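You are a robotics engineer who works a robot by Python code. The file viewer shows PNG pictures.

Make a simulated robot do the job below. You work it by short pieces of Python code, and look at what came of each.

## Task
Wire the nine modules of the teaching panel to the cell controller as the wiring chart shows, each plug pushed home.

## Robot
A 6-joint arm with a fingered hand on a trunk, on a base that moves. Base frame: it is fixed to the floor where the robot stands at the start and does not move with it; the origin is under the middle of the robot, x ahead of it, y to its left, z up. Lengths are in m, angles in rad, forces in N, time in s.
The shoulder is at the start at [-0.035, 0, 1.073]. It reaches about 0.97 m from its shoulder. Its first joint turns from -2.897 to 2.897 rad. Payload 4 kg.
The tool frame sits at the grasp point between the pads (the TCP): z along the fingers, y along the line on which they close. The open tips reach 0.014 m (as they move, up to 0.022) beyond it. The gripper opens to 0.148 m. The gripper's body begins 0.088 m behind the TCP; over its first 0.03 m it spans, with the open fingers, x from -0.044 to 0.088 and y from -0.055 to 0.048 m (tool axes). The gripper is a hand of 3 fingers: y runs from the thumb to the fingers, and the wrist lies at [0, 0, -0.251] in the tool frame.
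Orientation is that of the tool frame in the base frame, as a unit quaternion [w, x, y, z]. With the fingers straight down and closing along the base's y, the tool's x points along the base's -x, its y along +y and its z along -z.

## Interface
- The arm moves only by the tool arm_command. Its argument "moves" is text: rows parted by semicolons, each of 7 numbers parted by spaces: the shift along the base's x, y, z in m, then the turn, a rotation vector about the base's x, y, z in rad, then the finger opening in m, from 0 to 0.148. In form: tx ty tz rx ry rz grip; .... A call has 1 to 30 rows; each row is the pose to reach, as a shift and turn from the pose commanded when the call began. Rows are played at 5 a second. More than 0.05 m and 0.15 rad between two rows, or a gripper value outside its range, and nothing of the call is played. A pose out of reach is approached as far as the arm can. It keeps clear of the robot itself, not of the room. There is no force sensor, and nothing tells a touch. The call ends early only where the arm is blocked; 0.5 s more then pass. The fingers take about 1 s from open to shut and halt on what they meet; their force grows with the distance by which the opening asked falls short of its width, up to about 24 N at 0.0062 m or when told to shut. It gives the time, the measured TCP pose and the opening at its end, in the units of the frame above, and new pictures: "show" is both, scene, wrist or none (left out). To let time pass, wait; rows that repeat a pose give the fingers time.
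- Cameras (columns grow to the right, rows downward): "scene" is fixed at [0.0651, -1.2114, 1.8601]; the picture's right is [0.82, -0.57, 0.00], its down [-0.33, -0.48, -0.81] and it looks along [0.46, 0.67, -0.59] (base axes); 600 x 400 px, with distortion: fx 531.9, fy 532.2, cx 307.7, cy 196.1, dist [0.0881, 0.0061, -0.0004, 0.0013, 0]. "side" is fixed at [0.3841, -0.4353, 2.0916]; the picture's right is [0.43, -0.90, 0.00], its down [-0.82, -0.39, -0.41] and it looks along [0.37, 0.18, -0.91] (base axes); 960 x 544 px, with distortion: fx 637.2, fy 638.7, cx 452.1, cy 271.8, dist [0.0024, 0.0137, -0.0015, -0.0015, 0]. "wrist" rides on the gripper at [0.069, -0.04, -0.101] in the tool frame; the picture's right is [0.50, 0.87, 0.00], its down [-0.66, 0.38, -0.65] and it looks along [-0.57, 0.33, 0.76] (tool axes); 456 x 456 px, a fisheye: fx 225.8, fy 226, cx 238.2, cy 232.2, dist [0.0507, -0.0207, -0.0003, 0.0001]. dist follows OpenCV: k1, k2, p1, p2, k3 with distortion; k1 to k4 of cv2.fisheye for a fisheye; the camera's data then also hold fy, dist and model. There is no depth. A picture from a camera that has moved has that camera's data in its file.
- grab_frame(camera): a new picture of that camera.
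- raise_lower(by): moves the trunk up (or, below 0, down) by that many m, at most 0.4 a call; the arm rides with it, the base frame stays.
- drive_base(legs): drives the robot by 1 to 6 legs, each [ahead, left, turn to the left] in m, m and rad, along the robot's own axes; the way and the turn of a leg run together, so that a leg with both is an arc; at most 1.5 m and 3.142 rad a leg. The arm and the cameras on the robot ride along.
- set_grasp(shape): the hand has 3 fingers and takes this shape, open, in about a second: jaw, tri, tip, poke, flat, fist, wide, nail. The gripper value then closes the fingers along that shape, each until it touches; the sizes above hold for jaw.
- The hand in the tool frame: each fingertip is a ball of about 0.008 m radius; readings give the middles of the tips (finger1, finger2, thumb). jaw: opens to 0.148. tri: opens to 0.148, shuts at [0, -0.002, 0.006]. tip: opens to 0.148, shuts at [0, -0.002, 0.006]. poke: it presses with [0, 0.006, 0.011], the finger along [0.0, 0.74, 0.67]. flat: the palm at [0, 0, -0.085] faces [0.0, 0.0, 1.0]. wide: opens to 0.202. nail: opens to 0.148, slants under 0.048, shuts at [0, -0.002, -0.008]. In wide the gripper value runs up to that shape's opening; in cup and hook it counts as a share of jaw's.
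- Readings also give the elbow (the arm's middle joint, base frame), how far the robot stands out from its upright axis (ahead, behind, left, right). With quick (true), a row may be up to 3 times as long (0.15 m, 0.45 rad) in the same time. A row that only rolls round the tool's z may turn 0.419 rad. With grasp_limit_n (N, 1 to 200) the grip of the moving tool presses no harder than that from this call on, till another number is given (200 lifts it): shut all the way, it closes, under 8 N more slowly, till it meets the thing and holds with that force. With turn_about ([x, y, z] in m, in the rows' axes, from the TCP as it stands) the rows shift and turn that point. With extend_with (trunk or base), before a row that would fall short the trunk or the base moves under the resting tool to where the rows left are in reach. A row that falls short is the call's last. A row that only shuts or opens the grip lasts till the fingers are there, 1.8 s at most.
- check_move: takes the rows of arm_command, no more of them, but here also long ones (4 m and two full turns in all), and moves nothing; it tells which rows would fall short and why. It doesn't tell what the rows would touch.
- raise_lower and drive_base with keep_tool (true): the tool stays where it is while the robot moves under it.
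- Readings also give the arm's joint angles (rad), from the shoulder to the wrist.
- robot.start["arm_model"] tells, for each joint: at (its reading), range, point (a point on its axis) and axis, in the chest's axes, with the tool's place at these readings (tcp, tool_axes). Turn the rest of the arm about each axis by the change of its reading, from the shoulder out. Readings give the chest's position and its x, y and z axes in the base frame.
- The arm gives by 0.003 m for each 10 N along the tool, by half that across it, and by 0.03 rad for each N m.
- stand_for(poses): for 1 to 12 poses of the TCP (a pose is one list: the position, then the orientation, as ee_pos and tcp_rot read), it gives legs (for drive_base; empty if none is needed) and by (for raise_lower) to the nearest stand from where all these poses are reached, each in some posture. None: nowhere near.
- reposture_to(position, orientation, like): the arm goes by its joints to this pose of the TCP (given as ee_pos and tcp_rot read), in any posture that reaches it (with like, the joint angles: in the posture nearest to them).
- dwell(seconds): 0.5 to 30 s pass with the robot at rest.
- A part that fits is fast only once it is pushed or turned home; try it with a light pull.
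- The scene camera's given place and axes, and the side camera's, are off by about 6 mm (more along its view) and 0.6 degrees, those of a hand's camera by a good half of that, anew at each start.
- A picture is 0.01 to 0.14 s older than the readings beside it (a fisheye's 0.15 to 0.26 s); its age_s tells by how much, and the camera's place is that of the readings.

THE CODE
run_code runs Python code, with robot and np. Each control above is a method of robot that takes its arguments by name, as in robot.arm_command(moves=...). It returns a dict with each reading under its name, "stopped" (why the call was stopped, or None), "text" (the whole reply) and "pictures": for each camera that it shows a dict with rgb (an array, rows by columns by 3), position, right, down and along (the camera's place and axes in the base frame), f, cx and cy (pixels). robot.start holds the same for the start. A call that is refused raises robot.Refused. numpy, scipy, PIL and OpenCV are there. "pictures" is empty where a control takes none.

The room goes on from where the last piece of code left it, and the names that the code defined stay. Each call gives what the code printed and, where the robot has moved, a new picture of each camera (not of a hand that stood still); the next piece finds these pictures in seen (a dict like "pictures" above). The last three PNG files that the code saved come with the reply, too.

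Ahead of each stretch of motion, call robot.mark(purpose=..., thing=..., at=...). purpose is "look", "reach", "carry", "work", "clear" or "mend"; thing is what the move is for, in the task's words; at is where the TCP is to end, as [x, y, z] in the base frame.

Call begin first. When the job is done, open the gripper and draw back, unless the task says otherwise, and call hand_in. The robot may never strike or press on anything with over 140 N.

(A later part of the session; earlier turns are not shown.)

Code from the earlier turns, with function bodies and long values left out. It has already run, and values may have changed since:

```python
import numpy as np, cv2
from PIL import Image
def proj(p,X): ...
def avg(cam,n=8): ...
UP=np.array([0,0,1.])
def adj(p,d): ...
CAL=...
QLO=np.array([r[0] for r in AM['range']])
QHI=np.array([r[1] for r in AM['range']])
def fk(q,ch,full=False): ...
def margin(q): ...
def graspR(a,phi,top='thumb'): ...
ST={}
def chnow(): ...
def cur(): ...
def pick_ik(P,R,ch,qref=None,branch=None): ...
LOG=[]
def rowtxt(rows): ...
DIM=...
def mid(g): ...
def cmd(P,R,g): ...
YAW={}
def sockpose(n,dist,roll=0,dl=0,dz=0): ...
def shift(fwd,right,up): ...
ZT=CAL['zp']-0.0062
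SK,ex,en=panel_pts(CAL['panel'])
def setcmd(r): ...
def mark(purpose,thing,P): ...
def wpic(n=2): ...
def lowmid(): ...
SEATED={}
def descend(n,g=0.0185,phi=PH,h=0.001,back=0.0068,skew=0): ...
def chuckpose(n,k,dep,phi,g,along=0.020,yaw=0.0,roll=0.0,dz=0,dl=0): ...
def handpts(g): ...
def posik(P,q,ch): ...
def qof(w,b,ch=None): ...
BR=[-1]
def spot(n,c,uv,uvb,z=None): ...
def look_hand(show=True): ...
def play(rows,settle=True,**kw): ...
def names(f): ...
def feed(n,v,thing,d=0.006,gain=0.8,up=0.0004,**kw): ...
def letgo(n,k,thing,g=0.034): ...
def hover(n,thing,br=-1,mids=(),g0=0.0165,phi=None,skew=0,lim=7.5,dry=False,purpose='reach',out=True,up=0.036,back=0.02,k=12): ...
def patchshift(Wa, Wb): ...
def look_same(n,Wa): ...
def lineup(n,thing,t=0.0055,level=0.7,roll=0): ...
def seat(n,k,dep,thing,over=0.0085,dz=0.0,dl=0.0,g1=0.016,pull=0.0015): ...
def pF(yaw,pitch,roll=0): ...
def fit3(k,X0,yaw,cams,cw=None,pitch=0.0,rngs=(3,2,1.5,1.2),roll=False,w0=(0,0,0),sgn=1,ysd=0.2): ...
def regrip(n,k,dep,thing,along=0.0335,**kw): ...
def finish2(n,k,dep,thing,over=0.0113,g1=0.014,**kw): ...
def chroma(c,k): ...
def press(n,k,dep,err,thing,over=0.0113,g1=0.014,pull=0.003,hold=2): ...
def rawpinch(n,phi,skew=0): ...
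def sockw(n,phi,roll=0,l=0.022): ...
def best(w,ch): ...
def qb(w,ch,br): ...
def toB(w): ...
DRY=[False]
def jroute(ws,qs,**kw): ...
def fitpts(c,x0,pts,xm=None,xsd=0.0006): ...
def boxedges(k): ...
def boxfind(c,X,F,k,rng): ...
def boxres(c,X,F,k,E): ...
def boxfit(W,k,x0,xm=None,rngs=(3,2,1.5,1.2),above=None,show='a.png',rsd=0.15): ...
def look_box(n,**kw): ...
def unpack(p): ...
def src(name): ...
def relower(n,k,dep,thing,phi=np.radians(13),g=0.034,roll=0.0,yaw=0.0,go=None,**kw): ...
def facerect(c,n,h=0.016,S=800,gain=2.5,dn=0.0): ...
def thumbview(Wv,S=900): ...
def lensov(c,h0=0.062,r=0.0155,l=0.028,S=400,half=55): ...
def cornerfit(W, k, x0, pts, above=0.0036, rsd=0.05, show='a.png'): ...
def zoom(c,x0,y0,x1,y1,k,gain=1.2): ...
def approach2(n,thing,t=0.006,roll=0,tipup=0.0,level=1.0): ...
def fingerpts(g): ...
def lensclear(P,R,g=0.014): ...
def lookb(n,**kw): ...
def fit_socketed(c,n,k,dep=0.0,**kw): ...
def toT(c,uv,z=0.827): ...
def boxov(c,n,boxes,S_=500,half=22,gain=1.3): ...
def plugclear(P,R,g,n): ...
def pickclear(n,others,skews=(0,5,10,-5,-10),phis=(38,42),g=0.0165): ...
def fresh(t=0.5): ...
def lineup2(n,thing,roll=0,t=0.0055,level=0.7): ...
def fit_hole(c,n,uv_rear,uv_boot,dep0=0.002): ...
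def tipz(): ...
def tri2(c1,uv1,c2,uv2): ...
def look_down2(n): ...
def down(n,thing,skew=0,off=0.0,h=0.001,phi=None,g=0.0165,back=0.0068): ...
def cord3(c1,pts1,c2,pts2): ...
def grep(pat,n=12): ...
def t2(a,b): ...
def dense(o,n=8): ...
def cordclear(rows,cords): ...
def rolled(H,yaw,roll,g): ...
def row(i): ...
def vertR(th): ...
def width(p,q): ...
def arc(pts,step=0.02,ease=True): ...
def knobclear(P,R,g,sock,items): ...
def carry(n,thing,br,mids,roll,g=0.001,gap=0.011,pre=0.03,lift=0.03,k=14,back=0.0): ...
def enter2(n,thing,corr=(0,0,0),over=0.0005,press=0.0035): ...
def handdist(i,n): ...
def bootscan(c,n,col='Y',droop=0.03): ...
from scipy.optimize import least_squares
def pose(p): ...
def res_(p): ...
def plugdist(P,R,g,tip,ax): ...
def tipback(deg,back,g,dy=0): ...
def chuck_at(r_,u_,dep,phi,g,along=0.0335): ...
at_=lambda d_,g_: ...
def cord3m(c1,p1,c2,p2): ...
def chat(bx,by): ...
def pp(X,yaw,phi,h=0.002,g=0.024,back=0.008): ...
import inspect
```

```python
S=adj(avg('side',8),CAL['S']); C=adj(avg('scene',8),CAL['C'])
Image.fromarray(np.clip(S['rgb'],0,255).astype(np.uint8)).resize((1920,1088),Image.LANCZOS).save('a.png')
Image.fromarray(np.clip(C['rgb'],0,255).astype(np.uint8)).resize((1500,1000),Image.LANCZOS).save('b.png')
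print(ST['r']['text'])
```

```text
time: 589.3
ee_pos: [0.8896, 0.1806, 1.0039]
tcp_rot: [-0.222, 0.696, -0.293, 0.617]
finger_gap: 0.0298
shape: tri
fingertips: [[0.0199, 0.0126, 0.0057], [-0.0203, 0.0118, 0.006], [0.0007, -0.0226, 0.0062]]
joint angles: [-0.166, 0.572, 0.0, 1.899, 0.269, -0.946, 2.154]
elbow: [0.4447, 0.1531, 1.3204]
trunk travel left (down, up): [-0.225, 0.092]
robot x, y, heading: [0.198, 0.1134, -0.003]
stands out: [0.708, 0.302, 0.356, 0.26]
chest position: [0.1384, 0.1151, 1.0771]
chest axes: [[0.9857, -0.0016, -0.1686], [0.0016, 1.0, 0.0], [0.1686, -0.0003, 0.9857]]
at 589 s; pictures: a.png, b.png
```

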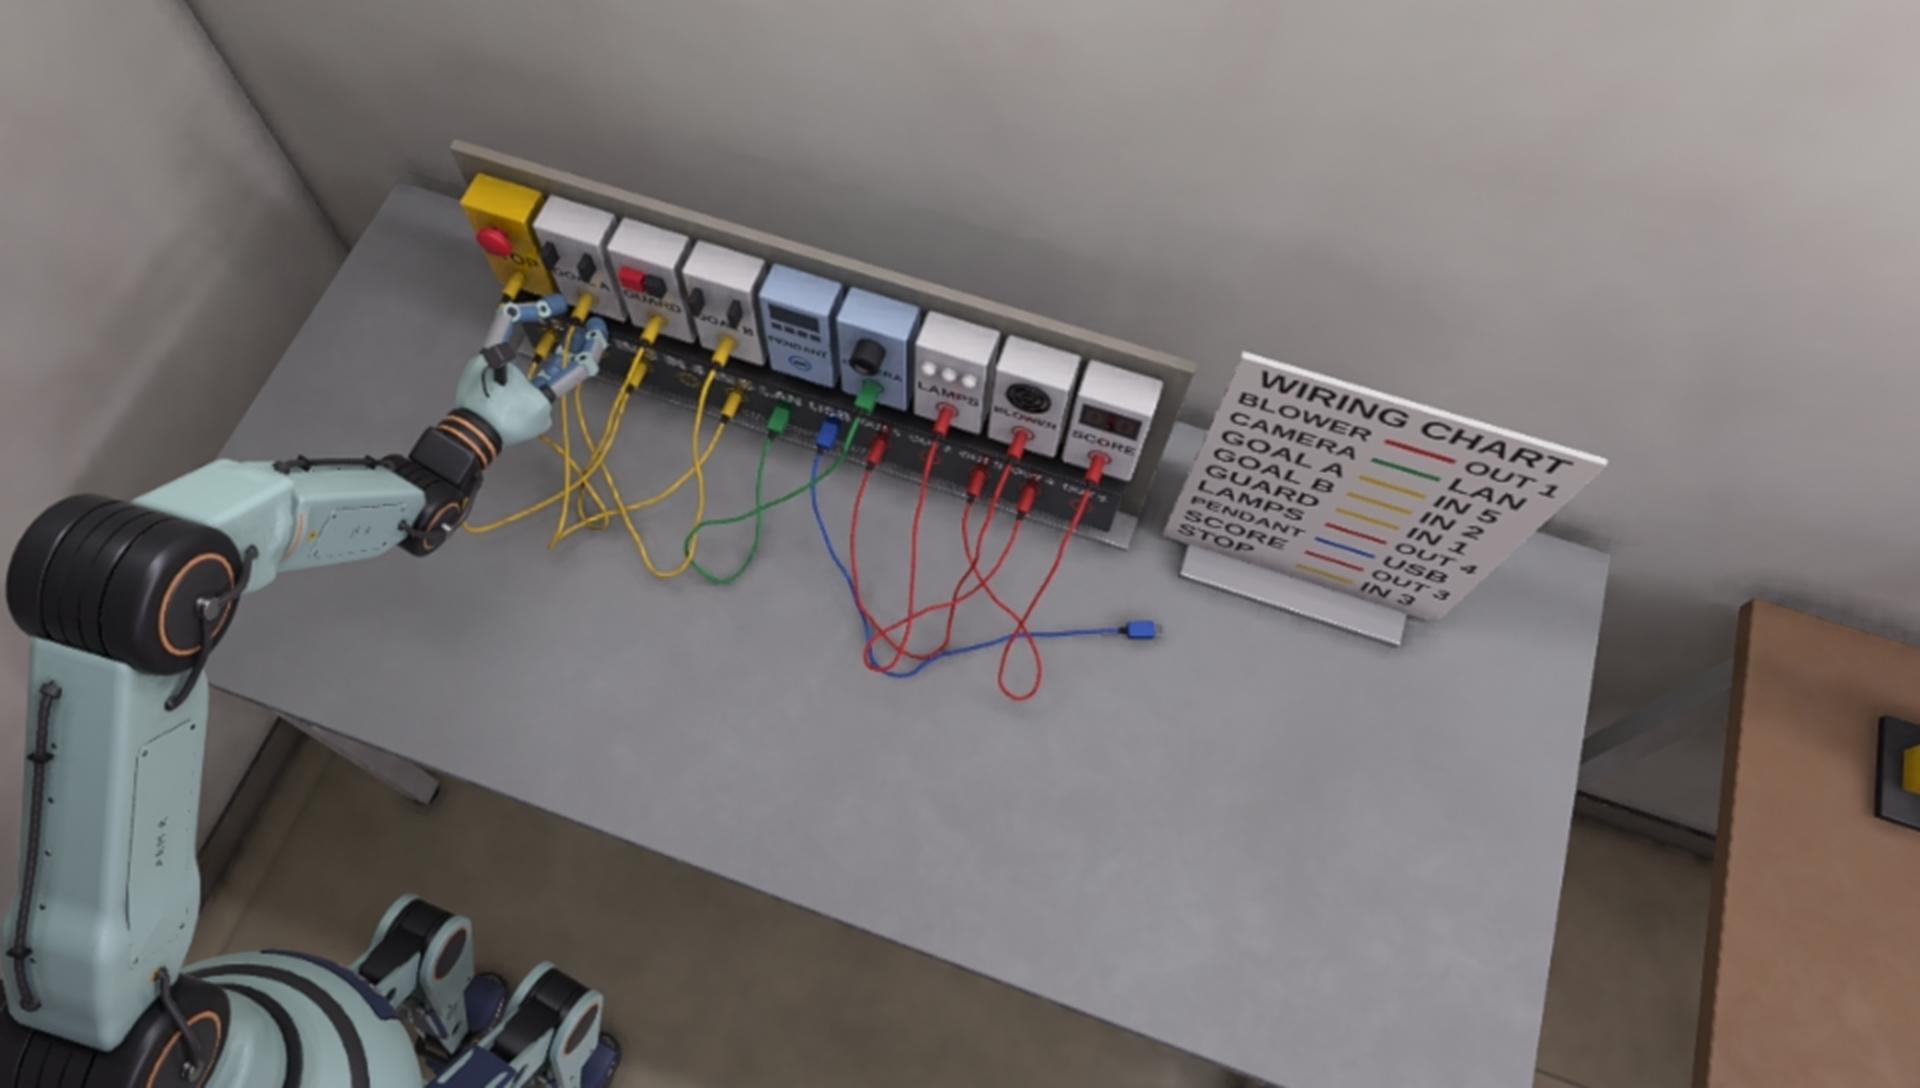

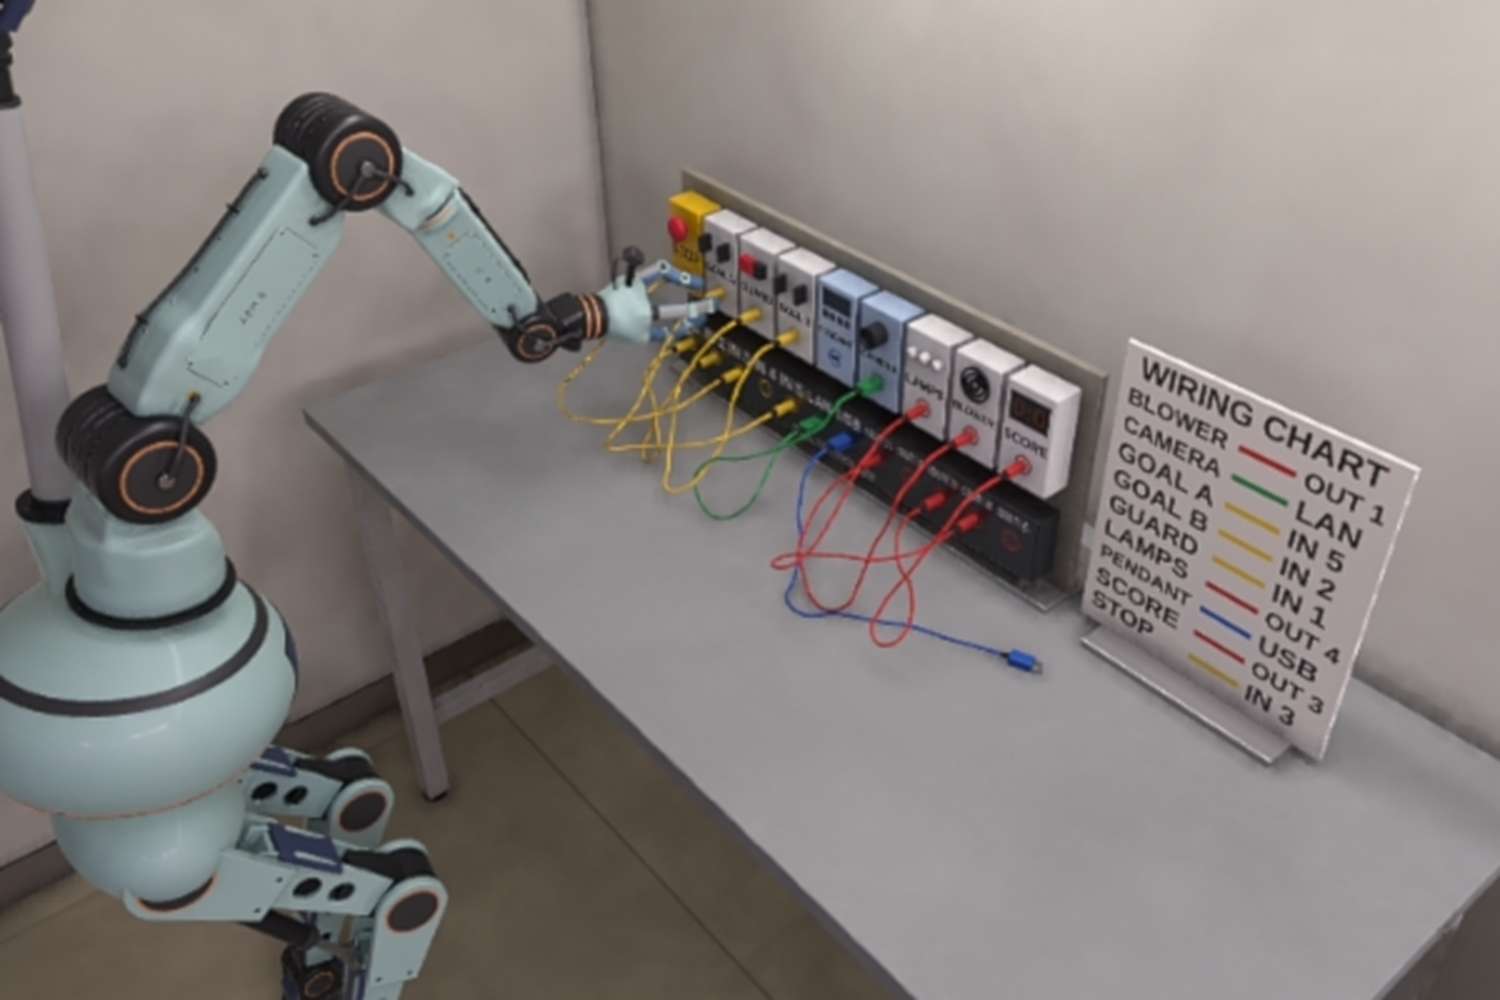

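```python
st=[]
for l in LOG:
    b=np.round(l[3]['robot x, y, heading'],2).tolist()
    if not st or np.linalg.norm(np.array(b[:2])-np.array(st[-1][:2]))>0.04: st.append(b)
print(st)
print(CAL['Ba'],np.degrees(YAW['Ba']),DIM['B'])
for c in ('cR','cL','cBl'):
    print(c,np.round(globals()[c],3).tolist())
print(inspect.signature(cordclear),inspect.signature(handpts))
print({k:np.round(v,4).tolist() for k,v in SK.items()})
print(mid(0.024),mid(0.022),mid(0.0165), lowmid())
print(handpts(0.024))
```

```text
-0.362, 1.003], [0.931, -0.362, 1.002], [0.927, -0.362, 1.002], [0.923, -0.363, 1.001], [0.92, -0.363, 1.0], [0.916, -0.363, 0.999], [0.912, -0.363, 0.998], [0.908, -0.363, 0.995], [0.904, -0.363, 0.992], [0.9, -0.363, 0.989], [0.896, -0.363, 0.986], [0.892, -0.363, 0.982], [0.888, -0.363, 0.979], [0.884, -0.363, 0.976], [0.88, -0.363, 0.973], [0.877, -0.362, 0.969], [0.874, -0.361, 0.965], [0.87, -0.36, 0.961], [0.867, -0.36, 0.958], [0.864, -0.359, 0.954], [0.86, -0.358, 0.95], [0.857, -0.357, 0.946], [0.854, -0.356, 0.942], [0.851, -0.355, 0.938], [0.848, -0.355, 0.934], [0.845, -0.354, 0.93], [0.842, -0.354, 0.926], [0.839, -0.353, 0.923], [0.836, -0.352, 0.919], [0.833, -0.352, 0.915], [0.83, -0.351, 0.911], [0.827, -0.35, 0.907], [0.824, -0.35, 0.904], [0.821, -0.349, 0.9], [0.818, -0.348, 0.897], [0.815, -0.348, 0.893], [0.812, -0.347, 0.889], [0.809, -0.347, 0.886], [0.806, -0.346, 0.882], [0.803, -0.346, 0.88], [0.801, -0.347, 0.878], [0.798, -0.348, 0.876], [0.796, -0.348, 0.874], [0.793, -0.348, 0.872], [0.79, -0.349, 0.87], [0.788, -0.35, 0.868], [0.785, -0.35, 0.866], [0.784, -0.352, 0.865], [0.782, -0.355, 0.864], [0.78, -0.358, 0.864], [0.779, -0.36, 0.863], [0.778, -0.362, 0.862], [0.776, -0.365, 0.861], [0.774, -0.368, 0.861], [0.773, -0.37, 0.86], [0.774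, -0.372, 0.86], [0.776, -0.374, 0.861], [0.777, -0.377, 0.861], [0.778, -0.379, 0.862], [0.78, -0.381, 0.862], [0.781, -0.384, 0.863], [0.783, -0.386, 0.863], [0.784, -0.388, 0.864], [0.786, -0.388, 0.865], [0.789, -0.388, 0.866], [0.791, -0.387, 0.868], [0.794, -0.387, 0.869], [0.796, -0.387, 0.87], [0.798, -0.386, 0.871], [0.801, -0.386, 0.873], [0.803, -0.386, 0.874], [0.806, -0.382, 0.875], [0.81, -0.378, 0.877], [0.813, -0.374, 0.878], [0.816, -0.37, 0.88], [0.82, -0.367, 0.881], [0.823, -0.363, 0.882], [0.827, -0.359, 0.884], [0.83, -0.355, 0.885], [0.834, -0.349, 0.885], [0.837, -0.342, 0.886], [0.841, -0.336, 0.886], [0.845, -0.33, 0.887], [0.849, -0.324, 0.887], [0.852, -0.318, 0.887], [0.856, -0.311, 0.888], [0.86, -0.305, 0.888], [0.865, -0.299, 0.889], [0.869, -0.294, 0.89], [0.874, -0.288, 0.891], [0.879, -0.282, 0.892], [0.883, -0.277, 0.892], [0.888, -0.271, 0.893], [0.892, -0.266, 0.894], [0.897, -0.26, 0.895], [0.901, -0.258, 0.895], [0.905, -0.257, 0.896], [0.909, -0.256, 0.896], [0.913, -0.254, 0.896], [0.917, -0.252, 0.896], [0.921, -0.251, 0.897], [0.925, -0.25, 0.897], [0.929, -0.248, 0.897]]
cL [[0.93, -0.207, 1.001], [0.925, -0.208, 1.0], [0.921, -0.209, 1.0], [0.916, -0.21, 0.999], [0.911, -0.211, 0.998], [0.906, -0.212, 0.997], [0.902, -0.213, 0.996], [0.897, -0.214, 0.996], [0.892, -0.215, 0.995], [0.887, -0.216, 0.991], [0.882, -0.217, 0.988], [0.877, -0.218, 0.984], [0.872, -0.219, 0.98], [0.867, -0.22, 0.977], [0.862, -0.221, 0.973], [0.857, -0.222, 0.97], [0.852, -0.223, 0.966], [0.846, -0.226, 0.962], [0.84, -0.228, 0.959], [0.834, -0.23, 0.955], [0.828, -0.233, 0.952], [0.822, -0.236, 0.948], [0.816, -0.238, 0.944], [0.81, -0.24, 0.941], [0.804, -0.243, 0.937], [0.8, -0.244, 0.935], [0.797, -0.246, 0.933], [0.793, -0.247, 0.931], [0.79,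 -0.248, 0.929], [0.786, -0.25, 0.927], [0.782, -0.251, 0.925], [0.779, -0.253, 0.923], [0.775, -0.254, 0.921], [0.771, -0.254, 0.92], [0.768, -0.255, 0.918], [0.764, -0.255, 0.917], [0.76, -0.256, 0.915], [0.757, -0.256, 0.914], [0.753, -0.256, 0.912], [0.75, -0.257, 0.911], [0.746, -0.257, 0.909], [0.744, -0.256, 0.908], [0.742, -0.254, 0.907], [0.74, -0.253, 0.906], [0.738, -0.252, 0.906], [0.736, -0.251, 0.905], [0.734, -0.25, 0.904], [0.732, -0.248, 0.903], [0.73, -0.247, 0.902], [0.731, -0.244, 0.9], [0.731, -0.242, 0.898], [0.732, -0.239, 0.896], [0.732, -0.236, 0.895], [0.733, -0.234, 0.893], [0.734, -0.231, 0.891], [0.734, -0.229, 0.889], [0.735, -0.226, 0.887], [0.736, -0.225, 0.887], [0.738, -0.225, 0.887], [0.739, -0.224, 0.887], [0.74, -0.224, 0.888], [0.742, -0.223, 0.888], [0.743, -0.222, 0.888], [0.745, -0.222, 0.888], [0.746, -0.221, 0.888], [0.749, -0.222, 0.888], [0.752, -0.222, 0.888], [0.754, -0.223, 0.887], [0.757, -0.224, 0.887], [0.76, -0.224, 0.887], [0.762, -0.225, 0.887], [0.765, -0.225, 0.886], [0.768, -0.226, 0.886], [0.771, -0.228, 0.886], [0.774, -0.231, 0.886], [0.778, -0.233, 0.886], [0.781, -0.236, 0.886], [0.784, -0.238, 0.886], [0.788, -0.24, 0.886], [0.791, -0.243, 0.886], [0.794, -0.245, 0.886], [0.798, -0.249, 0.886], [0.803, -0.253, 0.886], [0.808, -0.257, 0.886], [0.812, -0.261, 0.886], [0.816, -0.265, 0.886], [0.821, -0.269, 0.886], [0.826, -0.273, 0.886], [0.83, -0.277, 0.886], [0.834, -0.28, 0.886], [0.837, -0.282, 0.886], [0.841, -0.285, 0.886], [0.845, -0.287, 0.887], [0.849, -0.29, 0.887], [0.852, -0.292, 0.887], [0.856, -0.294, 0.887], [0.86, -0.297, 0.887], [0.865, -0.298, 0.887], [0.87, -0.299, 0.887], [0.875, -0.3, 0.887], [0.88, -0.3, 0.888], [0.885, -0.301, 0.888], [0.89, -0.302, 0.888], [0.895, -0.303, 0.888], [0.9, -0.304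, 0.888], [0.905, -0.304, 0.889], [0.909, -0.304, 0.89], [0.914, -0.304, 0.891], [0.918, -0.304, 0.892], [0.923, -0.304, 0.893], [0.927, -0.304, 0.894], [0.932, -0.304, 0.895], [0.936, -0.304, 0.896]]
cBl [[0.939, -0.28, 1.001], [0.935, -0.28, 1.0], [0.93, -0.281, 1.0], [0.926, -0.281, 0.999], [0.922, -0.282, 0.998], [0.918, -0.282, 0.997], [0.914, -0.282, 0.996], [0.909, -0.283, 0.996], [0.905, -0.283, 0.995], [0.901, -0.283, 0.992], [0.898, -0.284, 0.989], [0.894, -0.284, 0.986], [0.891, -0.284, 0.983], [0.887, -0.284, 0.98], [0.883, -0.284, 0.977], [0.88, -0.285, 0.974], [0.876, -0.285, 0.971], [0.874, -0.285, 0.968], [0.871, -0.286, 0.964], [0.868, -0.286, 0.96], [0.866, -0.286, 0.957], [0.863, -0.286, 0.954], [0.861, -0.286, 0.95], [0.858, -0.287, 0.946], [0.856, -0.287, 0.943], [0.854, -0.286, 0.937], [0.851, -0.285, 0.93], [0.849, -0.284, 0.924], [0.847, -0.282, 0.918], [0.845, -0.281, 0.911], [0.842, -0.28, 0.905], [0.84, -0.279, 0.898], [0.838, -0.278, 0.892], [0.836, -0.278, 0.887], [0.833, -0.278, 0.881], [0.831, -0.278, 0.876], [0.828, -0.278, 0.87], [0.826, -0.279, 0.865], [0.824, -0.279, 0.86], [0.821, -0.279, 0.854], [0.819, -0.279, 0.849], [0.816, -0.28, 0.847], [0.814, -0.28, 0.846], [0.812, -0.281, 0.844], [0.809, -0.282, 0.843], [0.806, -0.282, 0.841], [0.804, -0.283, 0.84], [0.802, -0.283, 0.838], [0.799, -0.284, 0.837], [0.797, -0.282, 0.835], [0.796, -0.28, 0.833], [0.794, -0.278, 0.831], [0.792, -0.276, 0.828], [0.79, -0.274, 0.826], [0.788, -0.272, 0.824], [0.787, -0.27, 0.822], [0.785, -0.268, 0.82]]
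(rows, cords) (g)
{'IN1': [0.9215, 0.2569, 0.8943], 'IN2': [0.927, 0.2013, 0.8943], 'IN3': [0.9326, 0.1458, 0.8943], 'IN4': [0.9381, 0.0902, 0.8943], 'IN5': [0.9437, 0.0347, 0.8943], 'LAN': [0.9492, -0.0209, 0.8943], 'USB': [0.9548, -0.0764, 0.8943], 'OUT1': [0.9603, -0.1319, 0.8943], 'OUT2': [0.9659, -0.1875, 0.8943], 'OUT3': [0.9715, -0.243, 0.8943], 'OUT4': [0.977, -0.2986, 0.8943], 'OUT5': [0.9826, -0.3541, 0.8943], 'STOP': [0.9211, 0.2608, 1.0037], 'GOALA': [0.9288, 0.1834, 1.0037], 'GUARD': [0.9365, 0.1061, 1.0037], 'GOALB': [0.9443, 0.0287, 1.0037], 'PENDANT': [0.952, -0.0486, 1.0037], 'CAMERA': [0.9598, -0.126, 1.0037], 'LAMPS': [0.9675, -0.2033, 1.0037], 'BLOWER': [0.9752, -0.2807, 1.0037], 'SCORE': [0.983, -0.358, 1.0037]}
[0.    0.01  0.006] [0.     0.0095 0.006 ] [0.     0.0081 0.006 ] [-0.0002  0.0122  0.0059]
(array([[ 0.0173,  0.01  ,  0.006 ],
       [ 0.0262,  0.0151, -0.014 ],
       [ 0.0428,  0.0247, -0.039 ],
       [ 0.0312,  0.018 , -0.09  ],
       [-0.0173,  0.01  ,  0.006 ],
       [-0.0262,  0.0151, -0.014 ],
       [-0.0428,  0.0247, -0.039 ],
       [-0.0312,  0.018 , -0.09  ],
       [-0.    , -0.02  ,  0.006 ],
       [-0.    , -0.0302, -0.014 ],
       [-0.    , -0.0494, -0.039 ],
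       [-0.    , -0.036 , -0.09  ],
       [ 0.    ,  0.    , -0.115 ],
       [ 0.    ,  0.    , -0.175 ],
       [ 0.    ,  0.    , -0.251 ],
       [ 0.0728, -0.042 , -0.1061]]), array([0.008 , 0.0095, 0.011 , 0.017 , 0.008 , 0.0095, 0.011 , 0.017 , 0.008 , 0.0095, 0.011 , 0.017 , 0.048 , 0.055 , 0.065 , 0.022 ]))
at 589 s; pictures: none, as the robot has not moved
```

```python
print(st)
print(CAL['Ba'],np.degrees(YAW['Ba']),DIM['B'], ZT)
BR[0]=-1
def qat(w,ch,b=-1):
    return pick_ik(w[0],w[1],ch,branch=b)
ya=YAW['Ba']; Xa=np.array(CAL['Ba'])
for b in [(0.28,-0.36),(0.30,-0.38),(0.30,-0.42),(0.32,-0.42),(0.31,-0.46)]:
    ch=chat(*b); out=[]
    for X,y,ph in [(Xa,ya,70),(Xa,ya,74),(Xa,ya+0.17,70),((0.76,-0.46),np.radians(-70),70),((0.76,-0.46),np.radians(-70),38),((0.76,-0.47),np.radians(-45),38),((0.76,-0.47),np.radians(-20),38),((0.78,-0.48),np.radians(0),38),((0.80,-0.49),np.radians(0),70)]:
        w=pp(X,y,np.radians(ph)); o=[]
        for br in (-1,1):
            q=qat(w,ch,br); o.append('--' if q is None else '%.2f'%margin(q))
        out.append('/'.join(o))
    print(b,out)
```

```text
[[0.34, -0.53, -0.01], [0.2, 0.12, -0.0]]
[ 0.9086 -0.4623  0.8267] -63.06069095901949 {'L': 0.0275, 'Wd': 0.0167, 'H': 0.0122, 'pl': 0.008, 'pw': 0.0118, 'ph': 0.0045, 'bl': 0.0098, 'b0': 0.0079, 'b1': 0.0056, 'tip': 0.001} 0.8209397909364089
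(0.28, -0.36) ['0.15/1.21', '0.04/1.10', '0.13/1.03', '0.37/0.69', '0.31/0.61', '0.05/0.33', '-0.13/-0.05', '-0.02/0.13', '0.24/0.60']
(0.3, -0.38) ['0.19/1.20', '0.07/1.16', '0.18/1.11', '0.42/0.62', '0.26/0.55', '0.01/0.27', '-0.13/-0.00', '-0.06/0.07', '0.29/0.60']
(0.3, -0.42) ['0.20/1.21', '0.09/1.21', '0.20/1.14', '0.43/0.62', '0.28/0.59', '0.05/0.30', '-0.13/0.12', '-0.09/-0.07', '0.15/0.42']
(0.32, -0.42) ['0.23/1.11', '0.11/1.14', '0.24/1.05', '0.47/0.55', '0.23/0.53', '-0.00/0.24', '-0.12/0.06', '-0.11/-0.07', '0.28/0.51']
(0.31, -0.46) ['0.23/1.18', '0.11/1.21', '0.24/1.11', '0.44/0.61', '0.28/0.62', '0.07/0.31', '-0.11/0.10', '-0.13/-0.21', '-0.04/0.16']
at 589 s; pictures: none, as the robot has not moved
```

```python
ch=chat(0.30,-0.42)
print(np.round(QLO,2),np.round(QHI,2))
for nm,w in [('steep',pp(Xa,ya,np.radians(72))),('steep open',pp((0.76,-0.46),np.radians(-70),np.radians(72))),('low',pp((0.76,-0.46),np.radians(-70),np.radians(38))),('low63',pp((0.76,-0.46),np.radians(-63),np.radians(38))),('low .72',pp((0.72,-0.46),np.radians(-72),np.radians(38))),
             ('PEND',(SK['PENDANT']-en*0.04,graspR(en,np.radians(38)),0.01)),('chuck',chuckpose('PENDANT','B',0.003,np.radians(13),0.03,along=0.04))]:
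    for br in (-1,1):
        q=qat(w,ch,br); print(nm,br,None if q is None else (np.round(q,2).tolist(),round(margin(q),2)))
```

```text
[-2.86 -1.47  0.    0.03 -2.86 -2.01 -3.  ] [2.86 2.06 0.   2.57 2.86 2.01 3.  ]
steep -1 ([-0.05, 0.76, 0.0, 1.34, 2.72, -0.78, 1.43], np.float64(0.14))
steep 1 ([-0.05, 0.76, 0.0, 1.34, -0.42, 0.78, -1.71], np.float64(1.23))
steep open -1 ([-0.07, 0.49, 0.0, 1.93, 2.51, -0.55, 1.83], np.float64(0.35))
steep open 1 ([-0.07, 0.49, 0.0, 1.93, -0.63, 0.55, -1.31], np.float64(0.63))
low -1 ([-0.34, 0.66, 0.0, 1.97, 1.79, -1.0, 2.72], np.float64(0.28))
low 1 ([-0.34, 0.66, 0.0, 1.97, -1.35, 1.0, -0.42], np.float64(0.59))
low63 -1 ([-0.33, 0.63, 0.0, 2.06, 1.64, -0.95, 2.77], np.float64(0.23))
low63 1 ([-0.33, 0.63, 0.0, 2.06, -1.5, 0.95, -0.37], np.float64(0.51))
low .72 -1 ([-0.37, 0.63, 0.0, 2.08, 1.8, -1.01, 2.81], np.float64(0.19))
low .72 1 ([-0.37, 0.63, 0.0, 2.08, -1.34, 1.01, -0.33], np.float64(0.49))
PEND -1 ([-0.68, 0.57, 0.0, 1.5, 1.7, -0.52, 1.71], np.float64(1.06))
PEND 1 ([-0.68, 0.57, 0.0, 1.5, -1.44, 0.52, -1.43], np.float64(1.06))
chuck -1 ([-0.72, 0.65, 0.0, 1.72, 0.83, -0.92, 2.58], np.float64(0.42))
chuck 1 ([-0.72, 0.65, 0.0, 1.72, -2.32, 0.92, -0.56], np.float64(0.55))
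at 589 s; pictures: none, as the robot has not moved
```

```python
print(np.round(ST['R'],2),ST['P'],ST['g'])
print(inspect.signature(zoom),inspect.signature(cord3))
W=wpic()
Image.fromarray(np.clip(W['rgb'],0,255).astype(np.uint8)).resize((912,912),Image.LANCZOS).save('a.png')
def crop(c,X,h,S_=900):
    u=proj(c,np.array([X]))[0]; im=Image.fromarray(np.clip(c['rgb'],0,255).astype(np.uint8))
    return im.transform((S_,S_),Image.EXTENT,(u[0]-h+.5,u[1]-h+.5,u[0]+h+.5,u[1]+h+.5),Image.BICUBIC),u
im,u=crop(S,[0.85,0.18,0.98],60); im.save('b.png'); print(u)
im,u=crop(C,[0.85,0.18,0.98],45); im.save('c.png'); print(u)
X,rad=handpts(0.03); print(np.round(ST['P']+X@ST['R'].T,3))
```

```text
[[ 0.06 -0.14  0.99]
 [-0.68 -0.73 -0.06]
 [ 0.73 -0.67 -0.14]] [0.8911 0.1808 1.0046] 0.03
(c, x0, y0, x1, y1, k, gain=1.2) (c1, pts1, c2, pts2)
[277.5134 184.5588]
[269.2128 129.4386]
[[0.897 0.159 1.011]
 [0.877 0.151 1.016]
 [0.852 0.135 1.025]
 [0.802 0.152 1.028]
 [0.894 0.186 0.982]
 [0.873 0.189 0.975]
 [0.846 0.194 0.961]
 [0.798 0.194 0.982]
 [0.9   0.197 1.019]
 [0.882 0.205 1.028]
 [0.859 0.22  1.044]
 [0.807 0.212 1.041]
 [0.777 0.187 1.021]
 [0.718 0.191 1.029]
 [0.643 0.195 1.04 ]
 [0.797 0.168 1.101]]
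at 589 s; pictures: a.png, b.png, c.png
```

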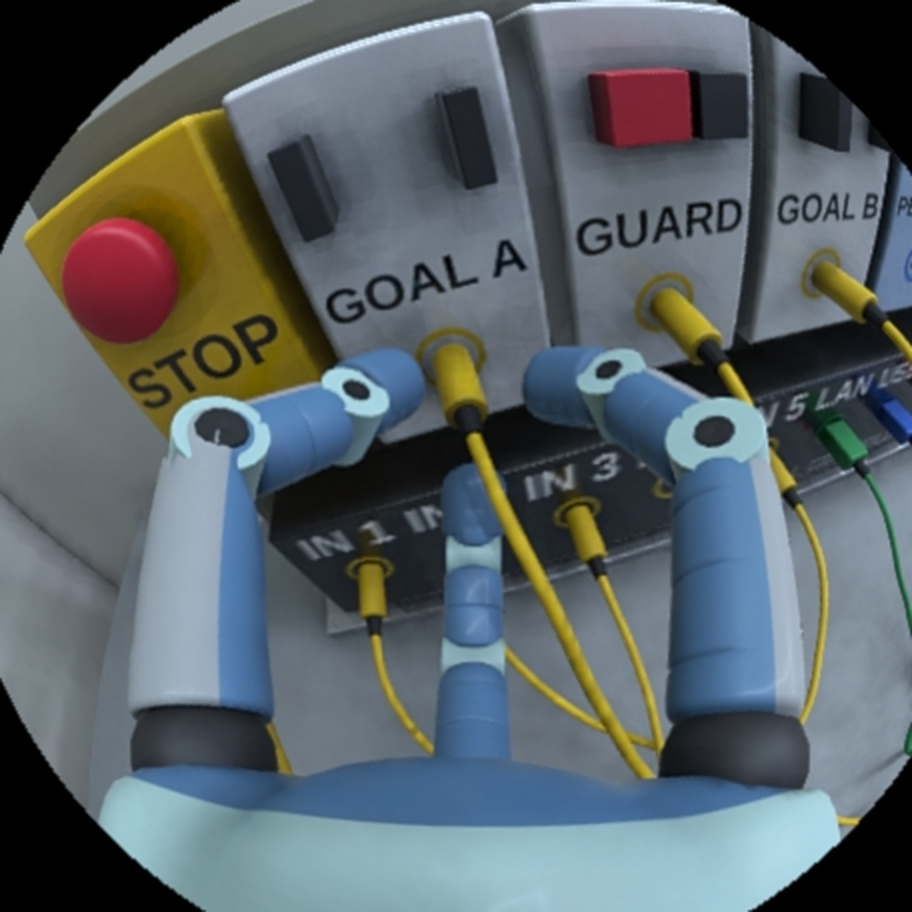

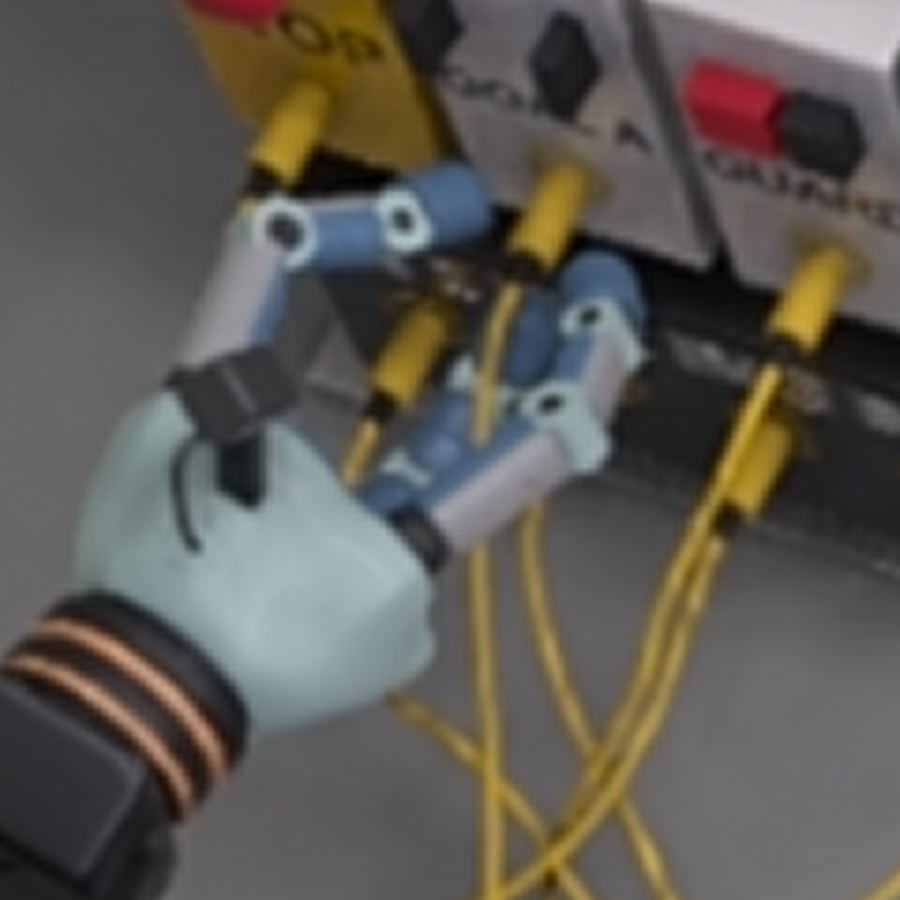

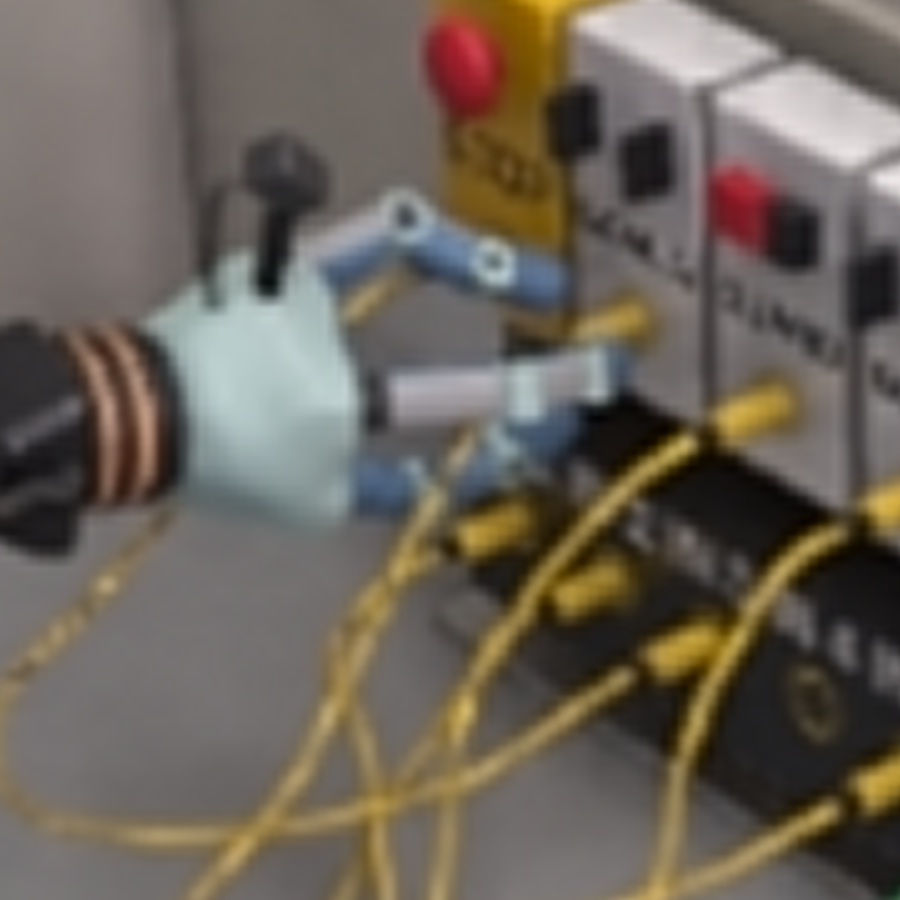

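```python
def onplane(c,uv,z):
    f=lambda v: proj(c,np.array([[v[0],v[1],z]]))[0]-np.array(uv)
    return np.r_[least_squares(f,[0.9,-0.4]).x,z]
print('rail',[np.round(onplane(S,(u/2-.25,v/2-.25),0.825),3).tolist() for u,v in [(1182,577),(1400,643),(1128,547)]])
ch=chnow(); A=cur(); left=-ex
w1=(A[0]-en*0.020+left*0.009+UP*0.012,A[1],0.03); w2=(A[0]-en*0.052+left*0.008+UP*0.052,A[1],0.03)
qs=[qof(w,-1) for w in (A,w1,w2)]
chB=chat(0.30,-0.42); qS=qat(pp(Xa,ya,np.radians(73),h=0.06),chB)
q=qs[-1]+(qS-qs[-1])*0.6; q[:4]=qs[-1][:4]; P1=np.array([0.75,0.075,1.085]); q=posik(P1,q,ch); w3=(P1,fk(q,ch)[1],0.028); qs.append(q)
print(np.round(qs,2),np.round(qS,2))
DRY[0]=True; rows=jroute([A,w1,w2,w3],qs,k=10); DRY[0]=False
for r_ in rows: 
    X,rad=handpts(r_[2]); X=r_[0]+X@r_[1].T
    print(np.round(r_[0],3),'z',np.round(r_[1][:,2],2),'low %.3f'%(X[:,2]-rad).min(),'f2',np.round(X[4],3))
print(robot.check_move(moves=rowtxt(rows))['text'])
```

```text
rail [[0.985, -0.481, 0.825], [1.014, -0.715, 0.825], [0.993, -0.415, 0.825]]
[[-0.17  0.57  0.    1.89  0.28 -0.94  2.15]
 [-0.19  0.52  0.    1.97  0.3  -0.96  2.14]
 [-0.2   0.38  0.    2.08  0.32 -0.94  2.12]
 [-0.27  0.18  0.    1.9   1.8  -0.9   1.66]] [-0.04  0.68  0.    1.32  2.78 -0.88  1.36]
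rows 13 clear [0.137 0.031 0.559 0.333] margin 0.47 min|q6| 0.90 end q [-0.27  0.18  0.    1.9   1.8  -0.9   1.66]
[0.879 0.185 1.012] z [ 0.99 -0.06 -0.14] low 0.957 f2 [0.882 0.19  0.989]
[0.858 0.186 1.032] z [ 0.99 -0.06 -0.14] low 0.978 f2 [0.861 0.191 1.009]
[0.836 0.18  1.057] z [ 0.99 -0.09 -0.15] low 1.003 f2 [0.839 0.185 1.034]
[0.824 0.166 1.061] z [ 0.97 -0.19 -0.17] low 1.009 f2 [0.828 0.172 1.038]
[0.814 0.153 1.065] z [ 0.94 -0.29 -0.2 ] low 1.015 f2 [0.817 0.16  1.042]
[0.804 0.141 1.068] z [ 0.89 -0.37 -0.24] low 1.021 f2 [0.807 0.148 1.046]
[0.794 0.129 1.071] z [ 0.85 -0.45 -0.28] low 1.027 f2 [0.798 0.137 1.049]
[0.784 0.117 1.074] z [ 0.79 -0.51 -0.33] low 1.034 f2 [0.789 0.126 1.053]
[0.775 0.106 1.077] z [ 0.73 -0.56 -0.38] low 1.041 f2 [0.78  0.116 1.057]
[0.767 0.095 1.08 ] z [ 0.67 -0.59 -0.44] low 1.048 f2 [0.772 0.106 1.06 ]
[0.758 0.085 1.082] z [ 0.61 -0.61 -0.5 ] low 1.056 f2 [0.765 0.097 1.064]
[0.753 0.078 1.084] z [ 0.58 -0.62 -0.54] low 1.058 f2 [0.76  0.091 1.066]
[0.75  0.075 1.085] z [ 0.56 -0.62 -0.56] low 1.060 f2 [0.758 0.088 1.068]
every row is in reach
fingertips at the last pose, as now bent (base frame): [[0.734, 0.057, 1.077], [0.757, 0.088, 1.066], [0.767, 0.067, 1.099]]
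at 589 s; pictures: scene, wrist, side
```

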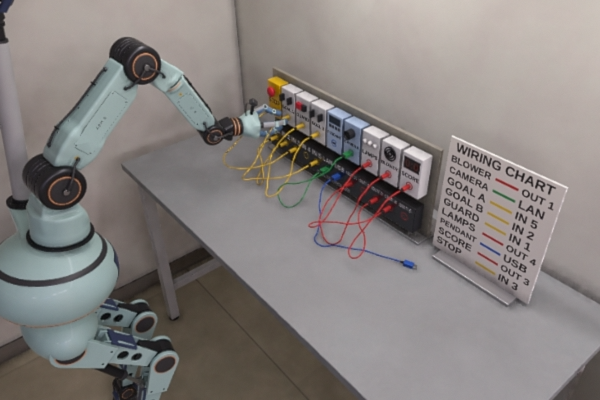

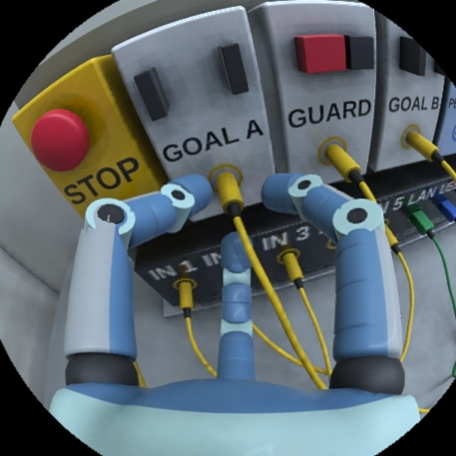

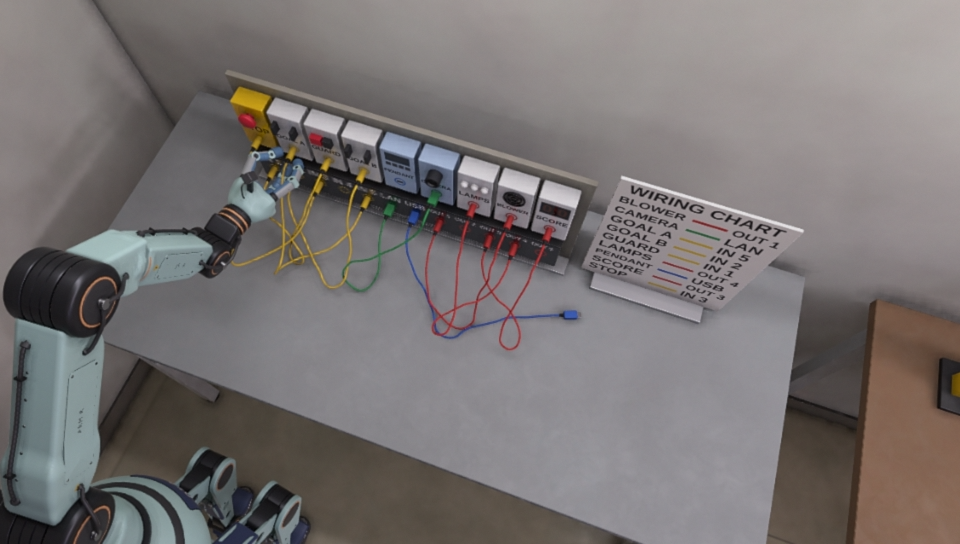

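```python
mark('clear','yellow lead for GOAL A - IN 5',w3[0]); r=play(rows); robot.grab_frame(camera='wrist')
```

```text
t 592.2 err [ 0.  -0.7  0. ] [ 1. -2.  2.] gap 0.0281 tips [[19.3, 11.6, 5.7], [-18.5, 11.2, 5.2], [0.0, -21.9, 6.3]] q [-0.27, 0.18, 0.0, 1.9, 1.79, -0.9, 1.67]
at 592 s; pictures: scene, wrist, side
```

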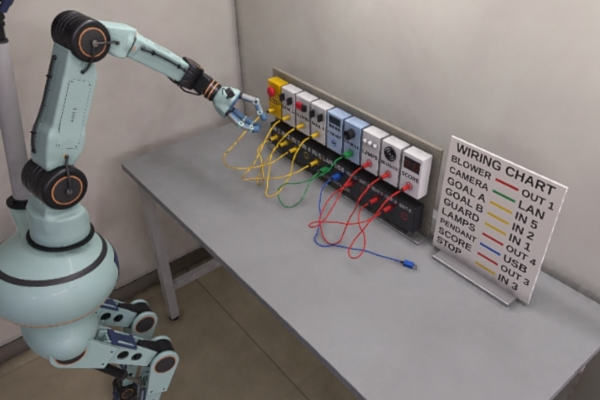

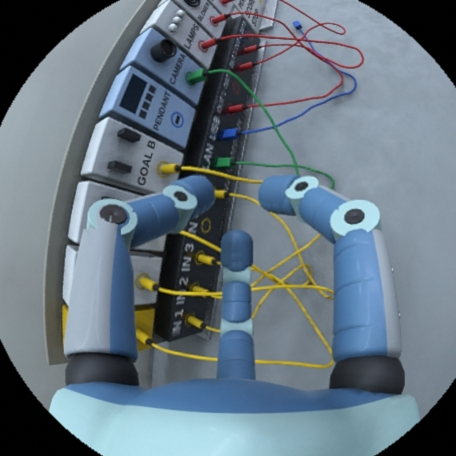

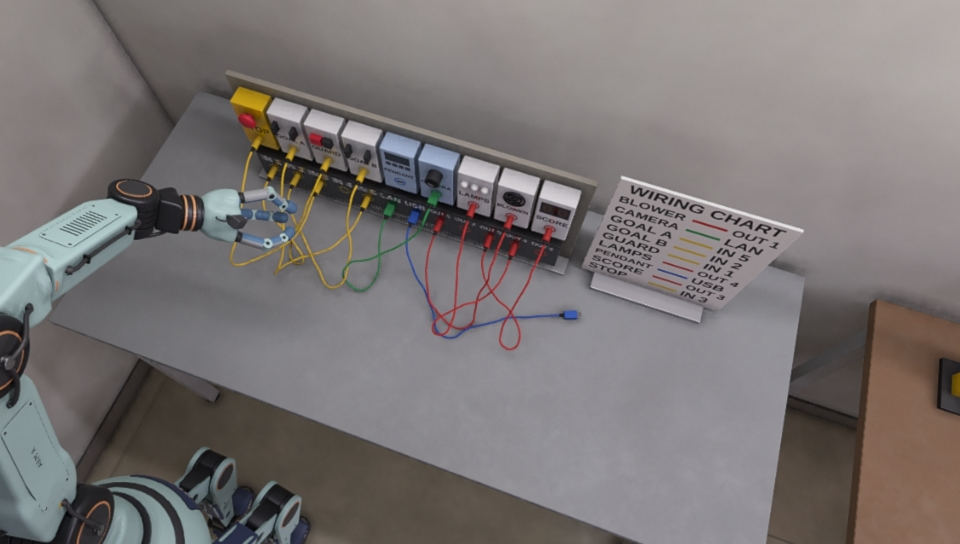

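```python
S=adj(avg('side',10),CAL['S']); C=adj(avg('scene',10),CAL['C'])
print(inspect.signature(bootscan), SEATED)
for n in SEATED:
    if SEATED[n]=='Y':
        try: print(n,bootscan(S,n))
        except Exception as e: print(n,'ERR',e)
im,u=crop(S,[0.89,0.13,0.96],85,1200); im.save('a.png')
```

```text
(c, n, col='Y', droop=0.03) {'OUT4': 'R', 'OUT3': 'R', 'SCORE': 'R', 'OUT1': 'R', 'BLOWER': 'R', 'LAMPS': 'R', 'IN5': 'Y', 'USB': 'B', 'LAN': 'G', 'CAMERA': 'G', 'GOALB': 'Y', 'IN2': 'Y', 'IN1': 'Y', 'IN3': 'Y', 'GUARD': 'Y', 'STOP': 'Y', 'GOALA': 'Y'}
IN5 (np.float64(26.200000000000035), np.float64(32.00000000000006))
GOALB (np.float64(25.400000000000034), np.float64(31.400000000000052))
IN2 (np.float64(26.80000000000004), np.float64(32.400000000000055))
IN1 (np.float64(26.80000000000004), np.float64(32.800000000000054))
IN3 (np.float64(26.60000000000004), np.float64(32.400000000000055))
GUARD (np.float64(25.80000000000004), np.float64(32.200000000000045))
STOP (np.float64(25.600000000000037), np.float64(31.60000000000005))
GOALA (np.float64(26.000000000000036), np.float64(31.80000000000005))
at 592 s; pictures: a.png
```

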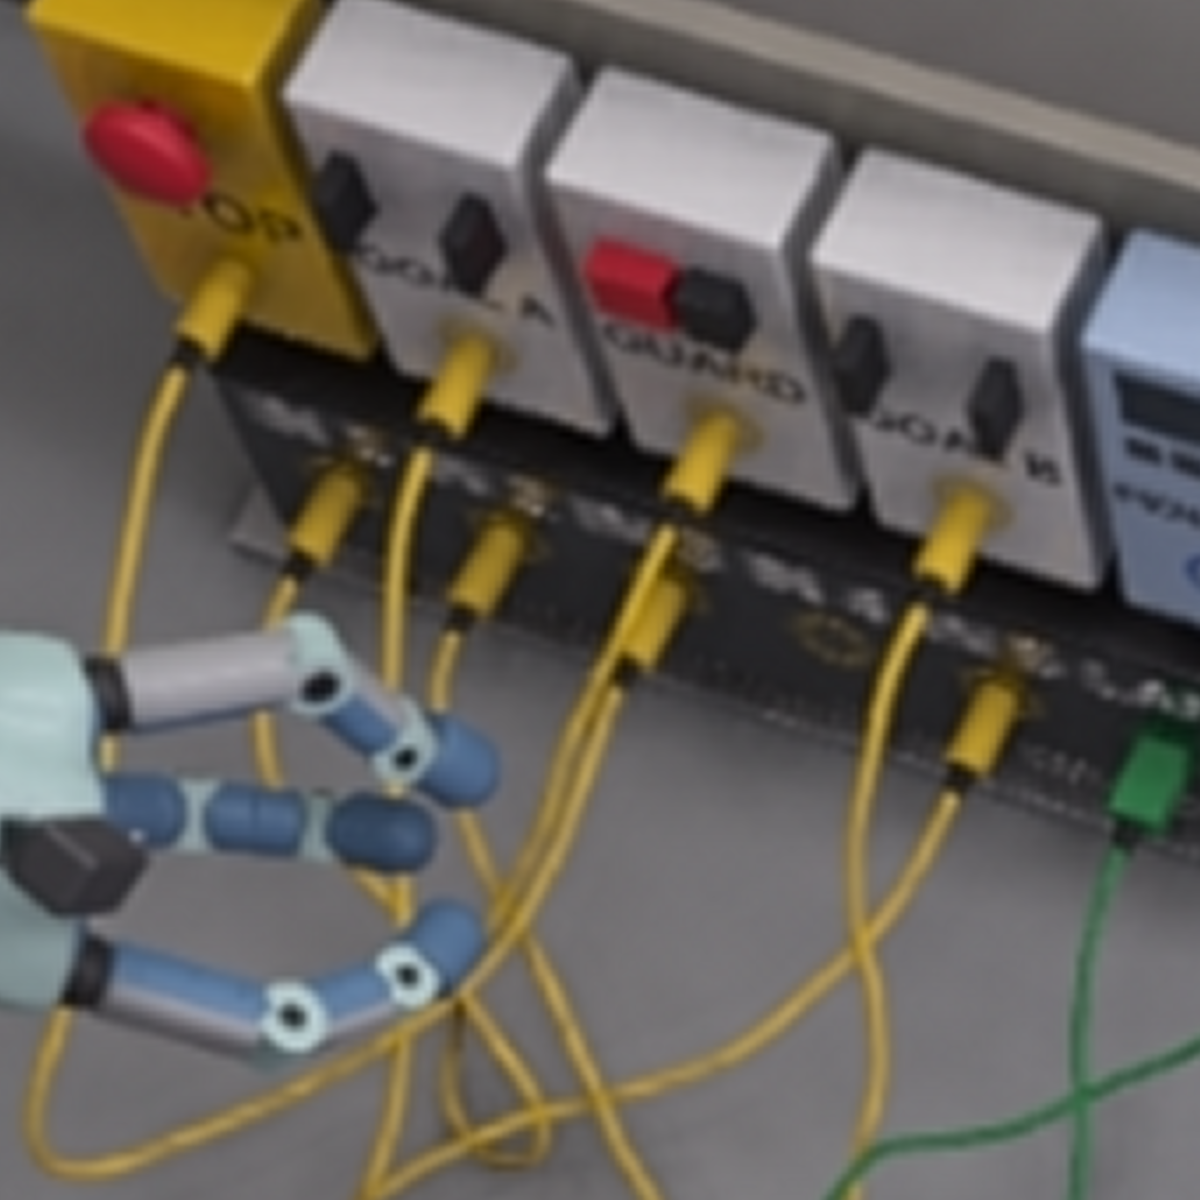

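```python
T='blue lead for PENDANT - USB'
bx,by,bh=ST['r']['robot x, y, heading']; d=np.array([0.30-bx,-0.42-by]); c_,s_=np.cos(bh),np.sin(bh)
leg=[round(float(c_*d[0]+s_*d[1]),4),round(float(-s_*d[0]+c_*d[1]),4),0.0]; print(leg)
mark('reach',T,ST['P']+np.r_[d,0]); r=robot.drive_base(legs=[leg]); setcmd(r); print(r['text']); robot.grab_frame(camera='wrist')
```

```text
[0.1036, -0.5331, 0.0]
time: 597.5
ee_pos: [0.8489, -0.4662, 1.0841]
tcp_rot: [0.087, -0.452, 0.758, -0.463]
finger_gap: 0.0281
shape: tri
fingertips: [[0.0193, 0.0116, 0.0057], [-0.0185, 0.0112, 0.0052], [0.0, -0.0219, 0.0063]]
joint angles: [-0.272, 0.185, 0.0, 1.902, 1.789, -0.901, 1.669]
elbow: [0.4303, -0.3941, 1.4108]
trunk travel left (down, up): [-0.225, 0.092]
robot x, y, heading: [0.3007, -0.4169, -0.01]
stands out: [0.576, 0.302, 0.356, 0.26]
chest position: [0.2382, -0.4191, 1.0772]
chest axes: [[0.9856, -0.0137, -0.1687], [0.0139, 0.9999, -0.0003], [0.1686, -0.002, 0.9857]]
at 597 s; pictures: scene, wrist, side
```

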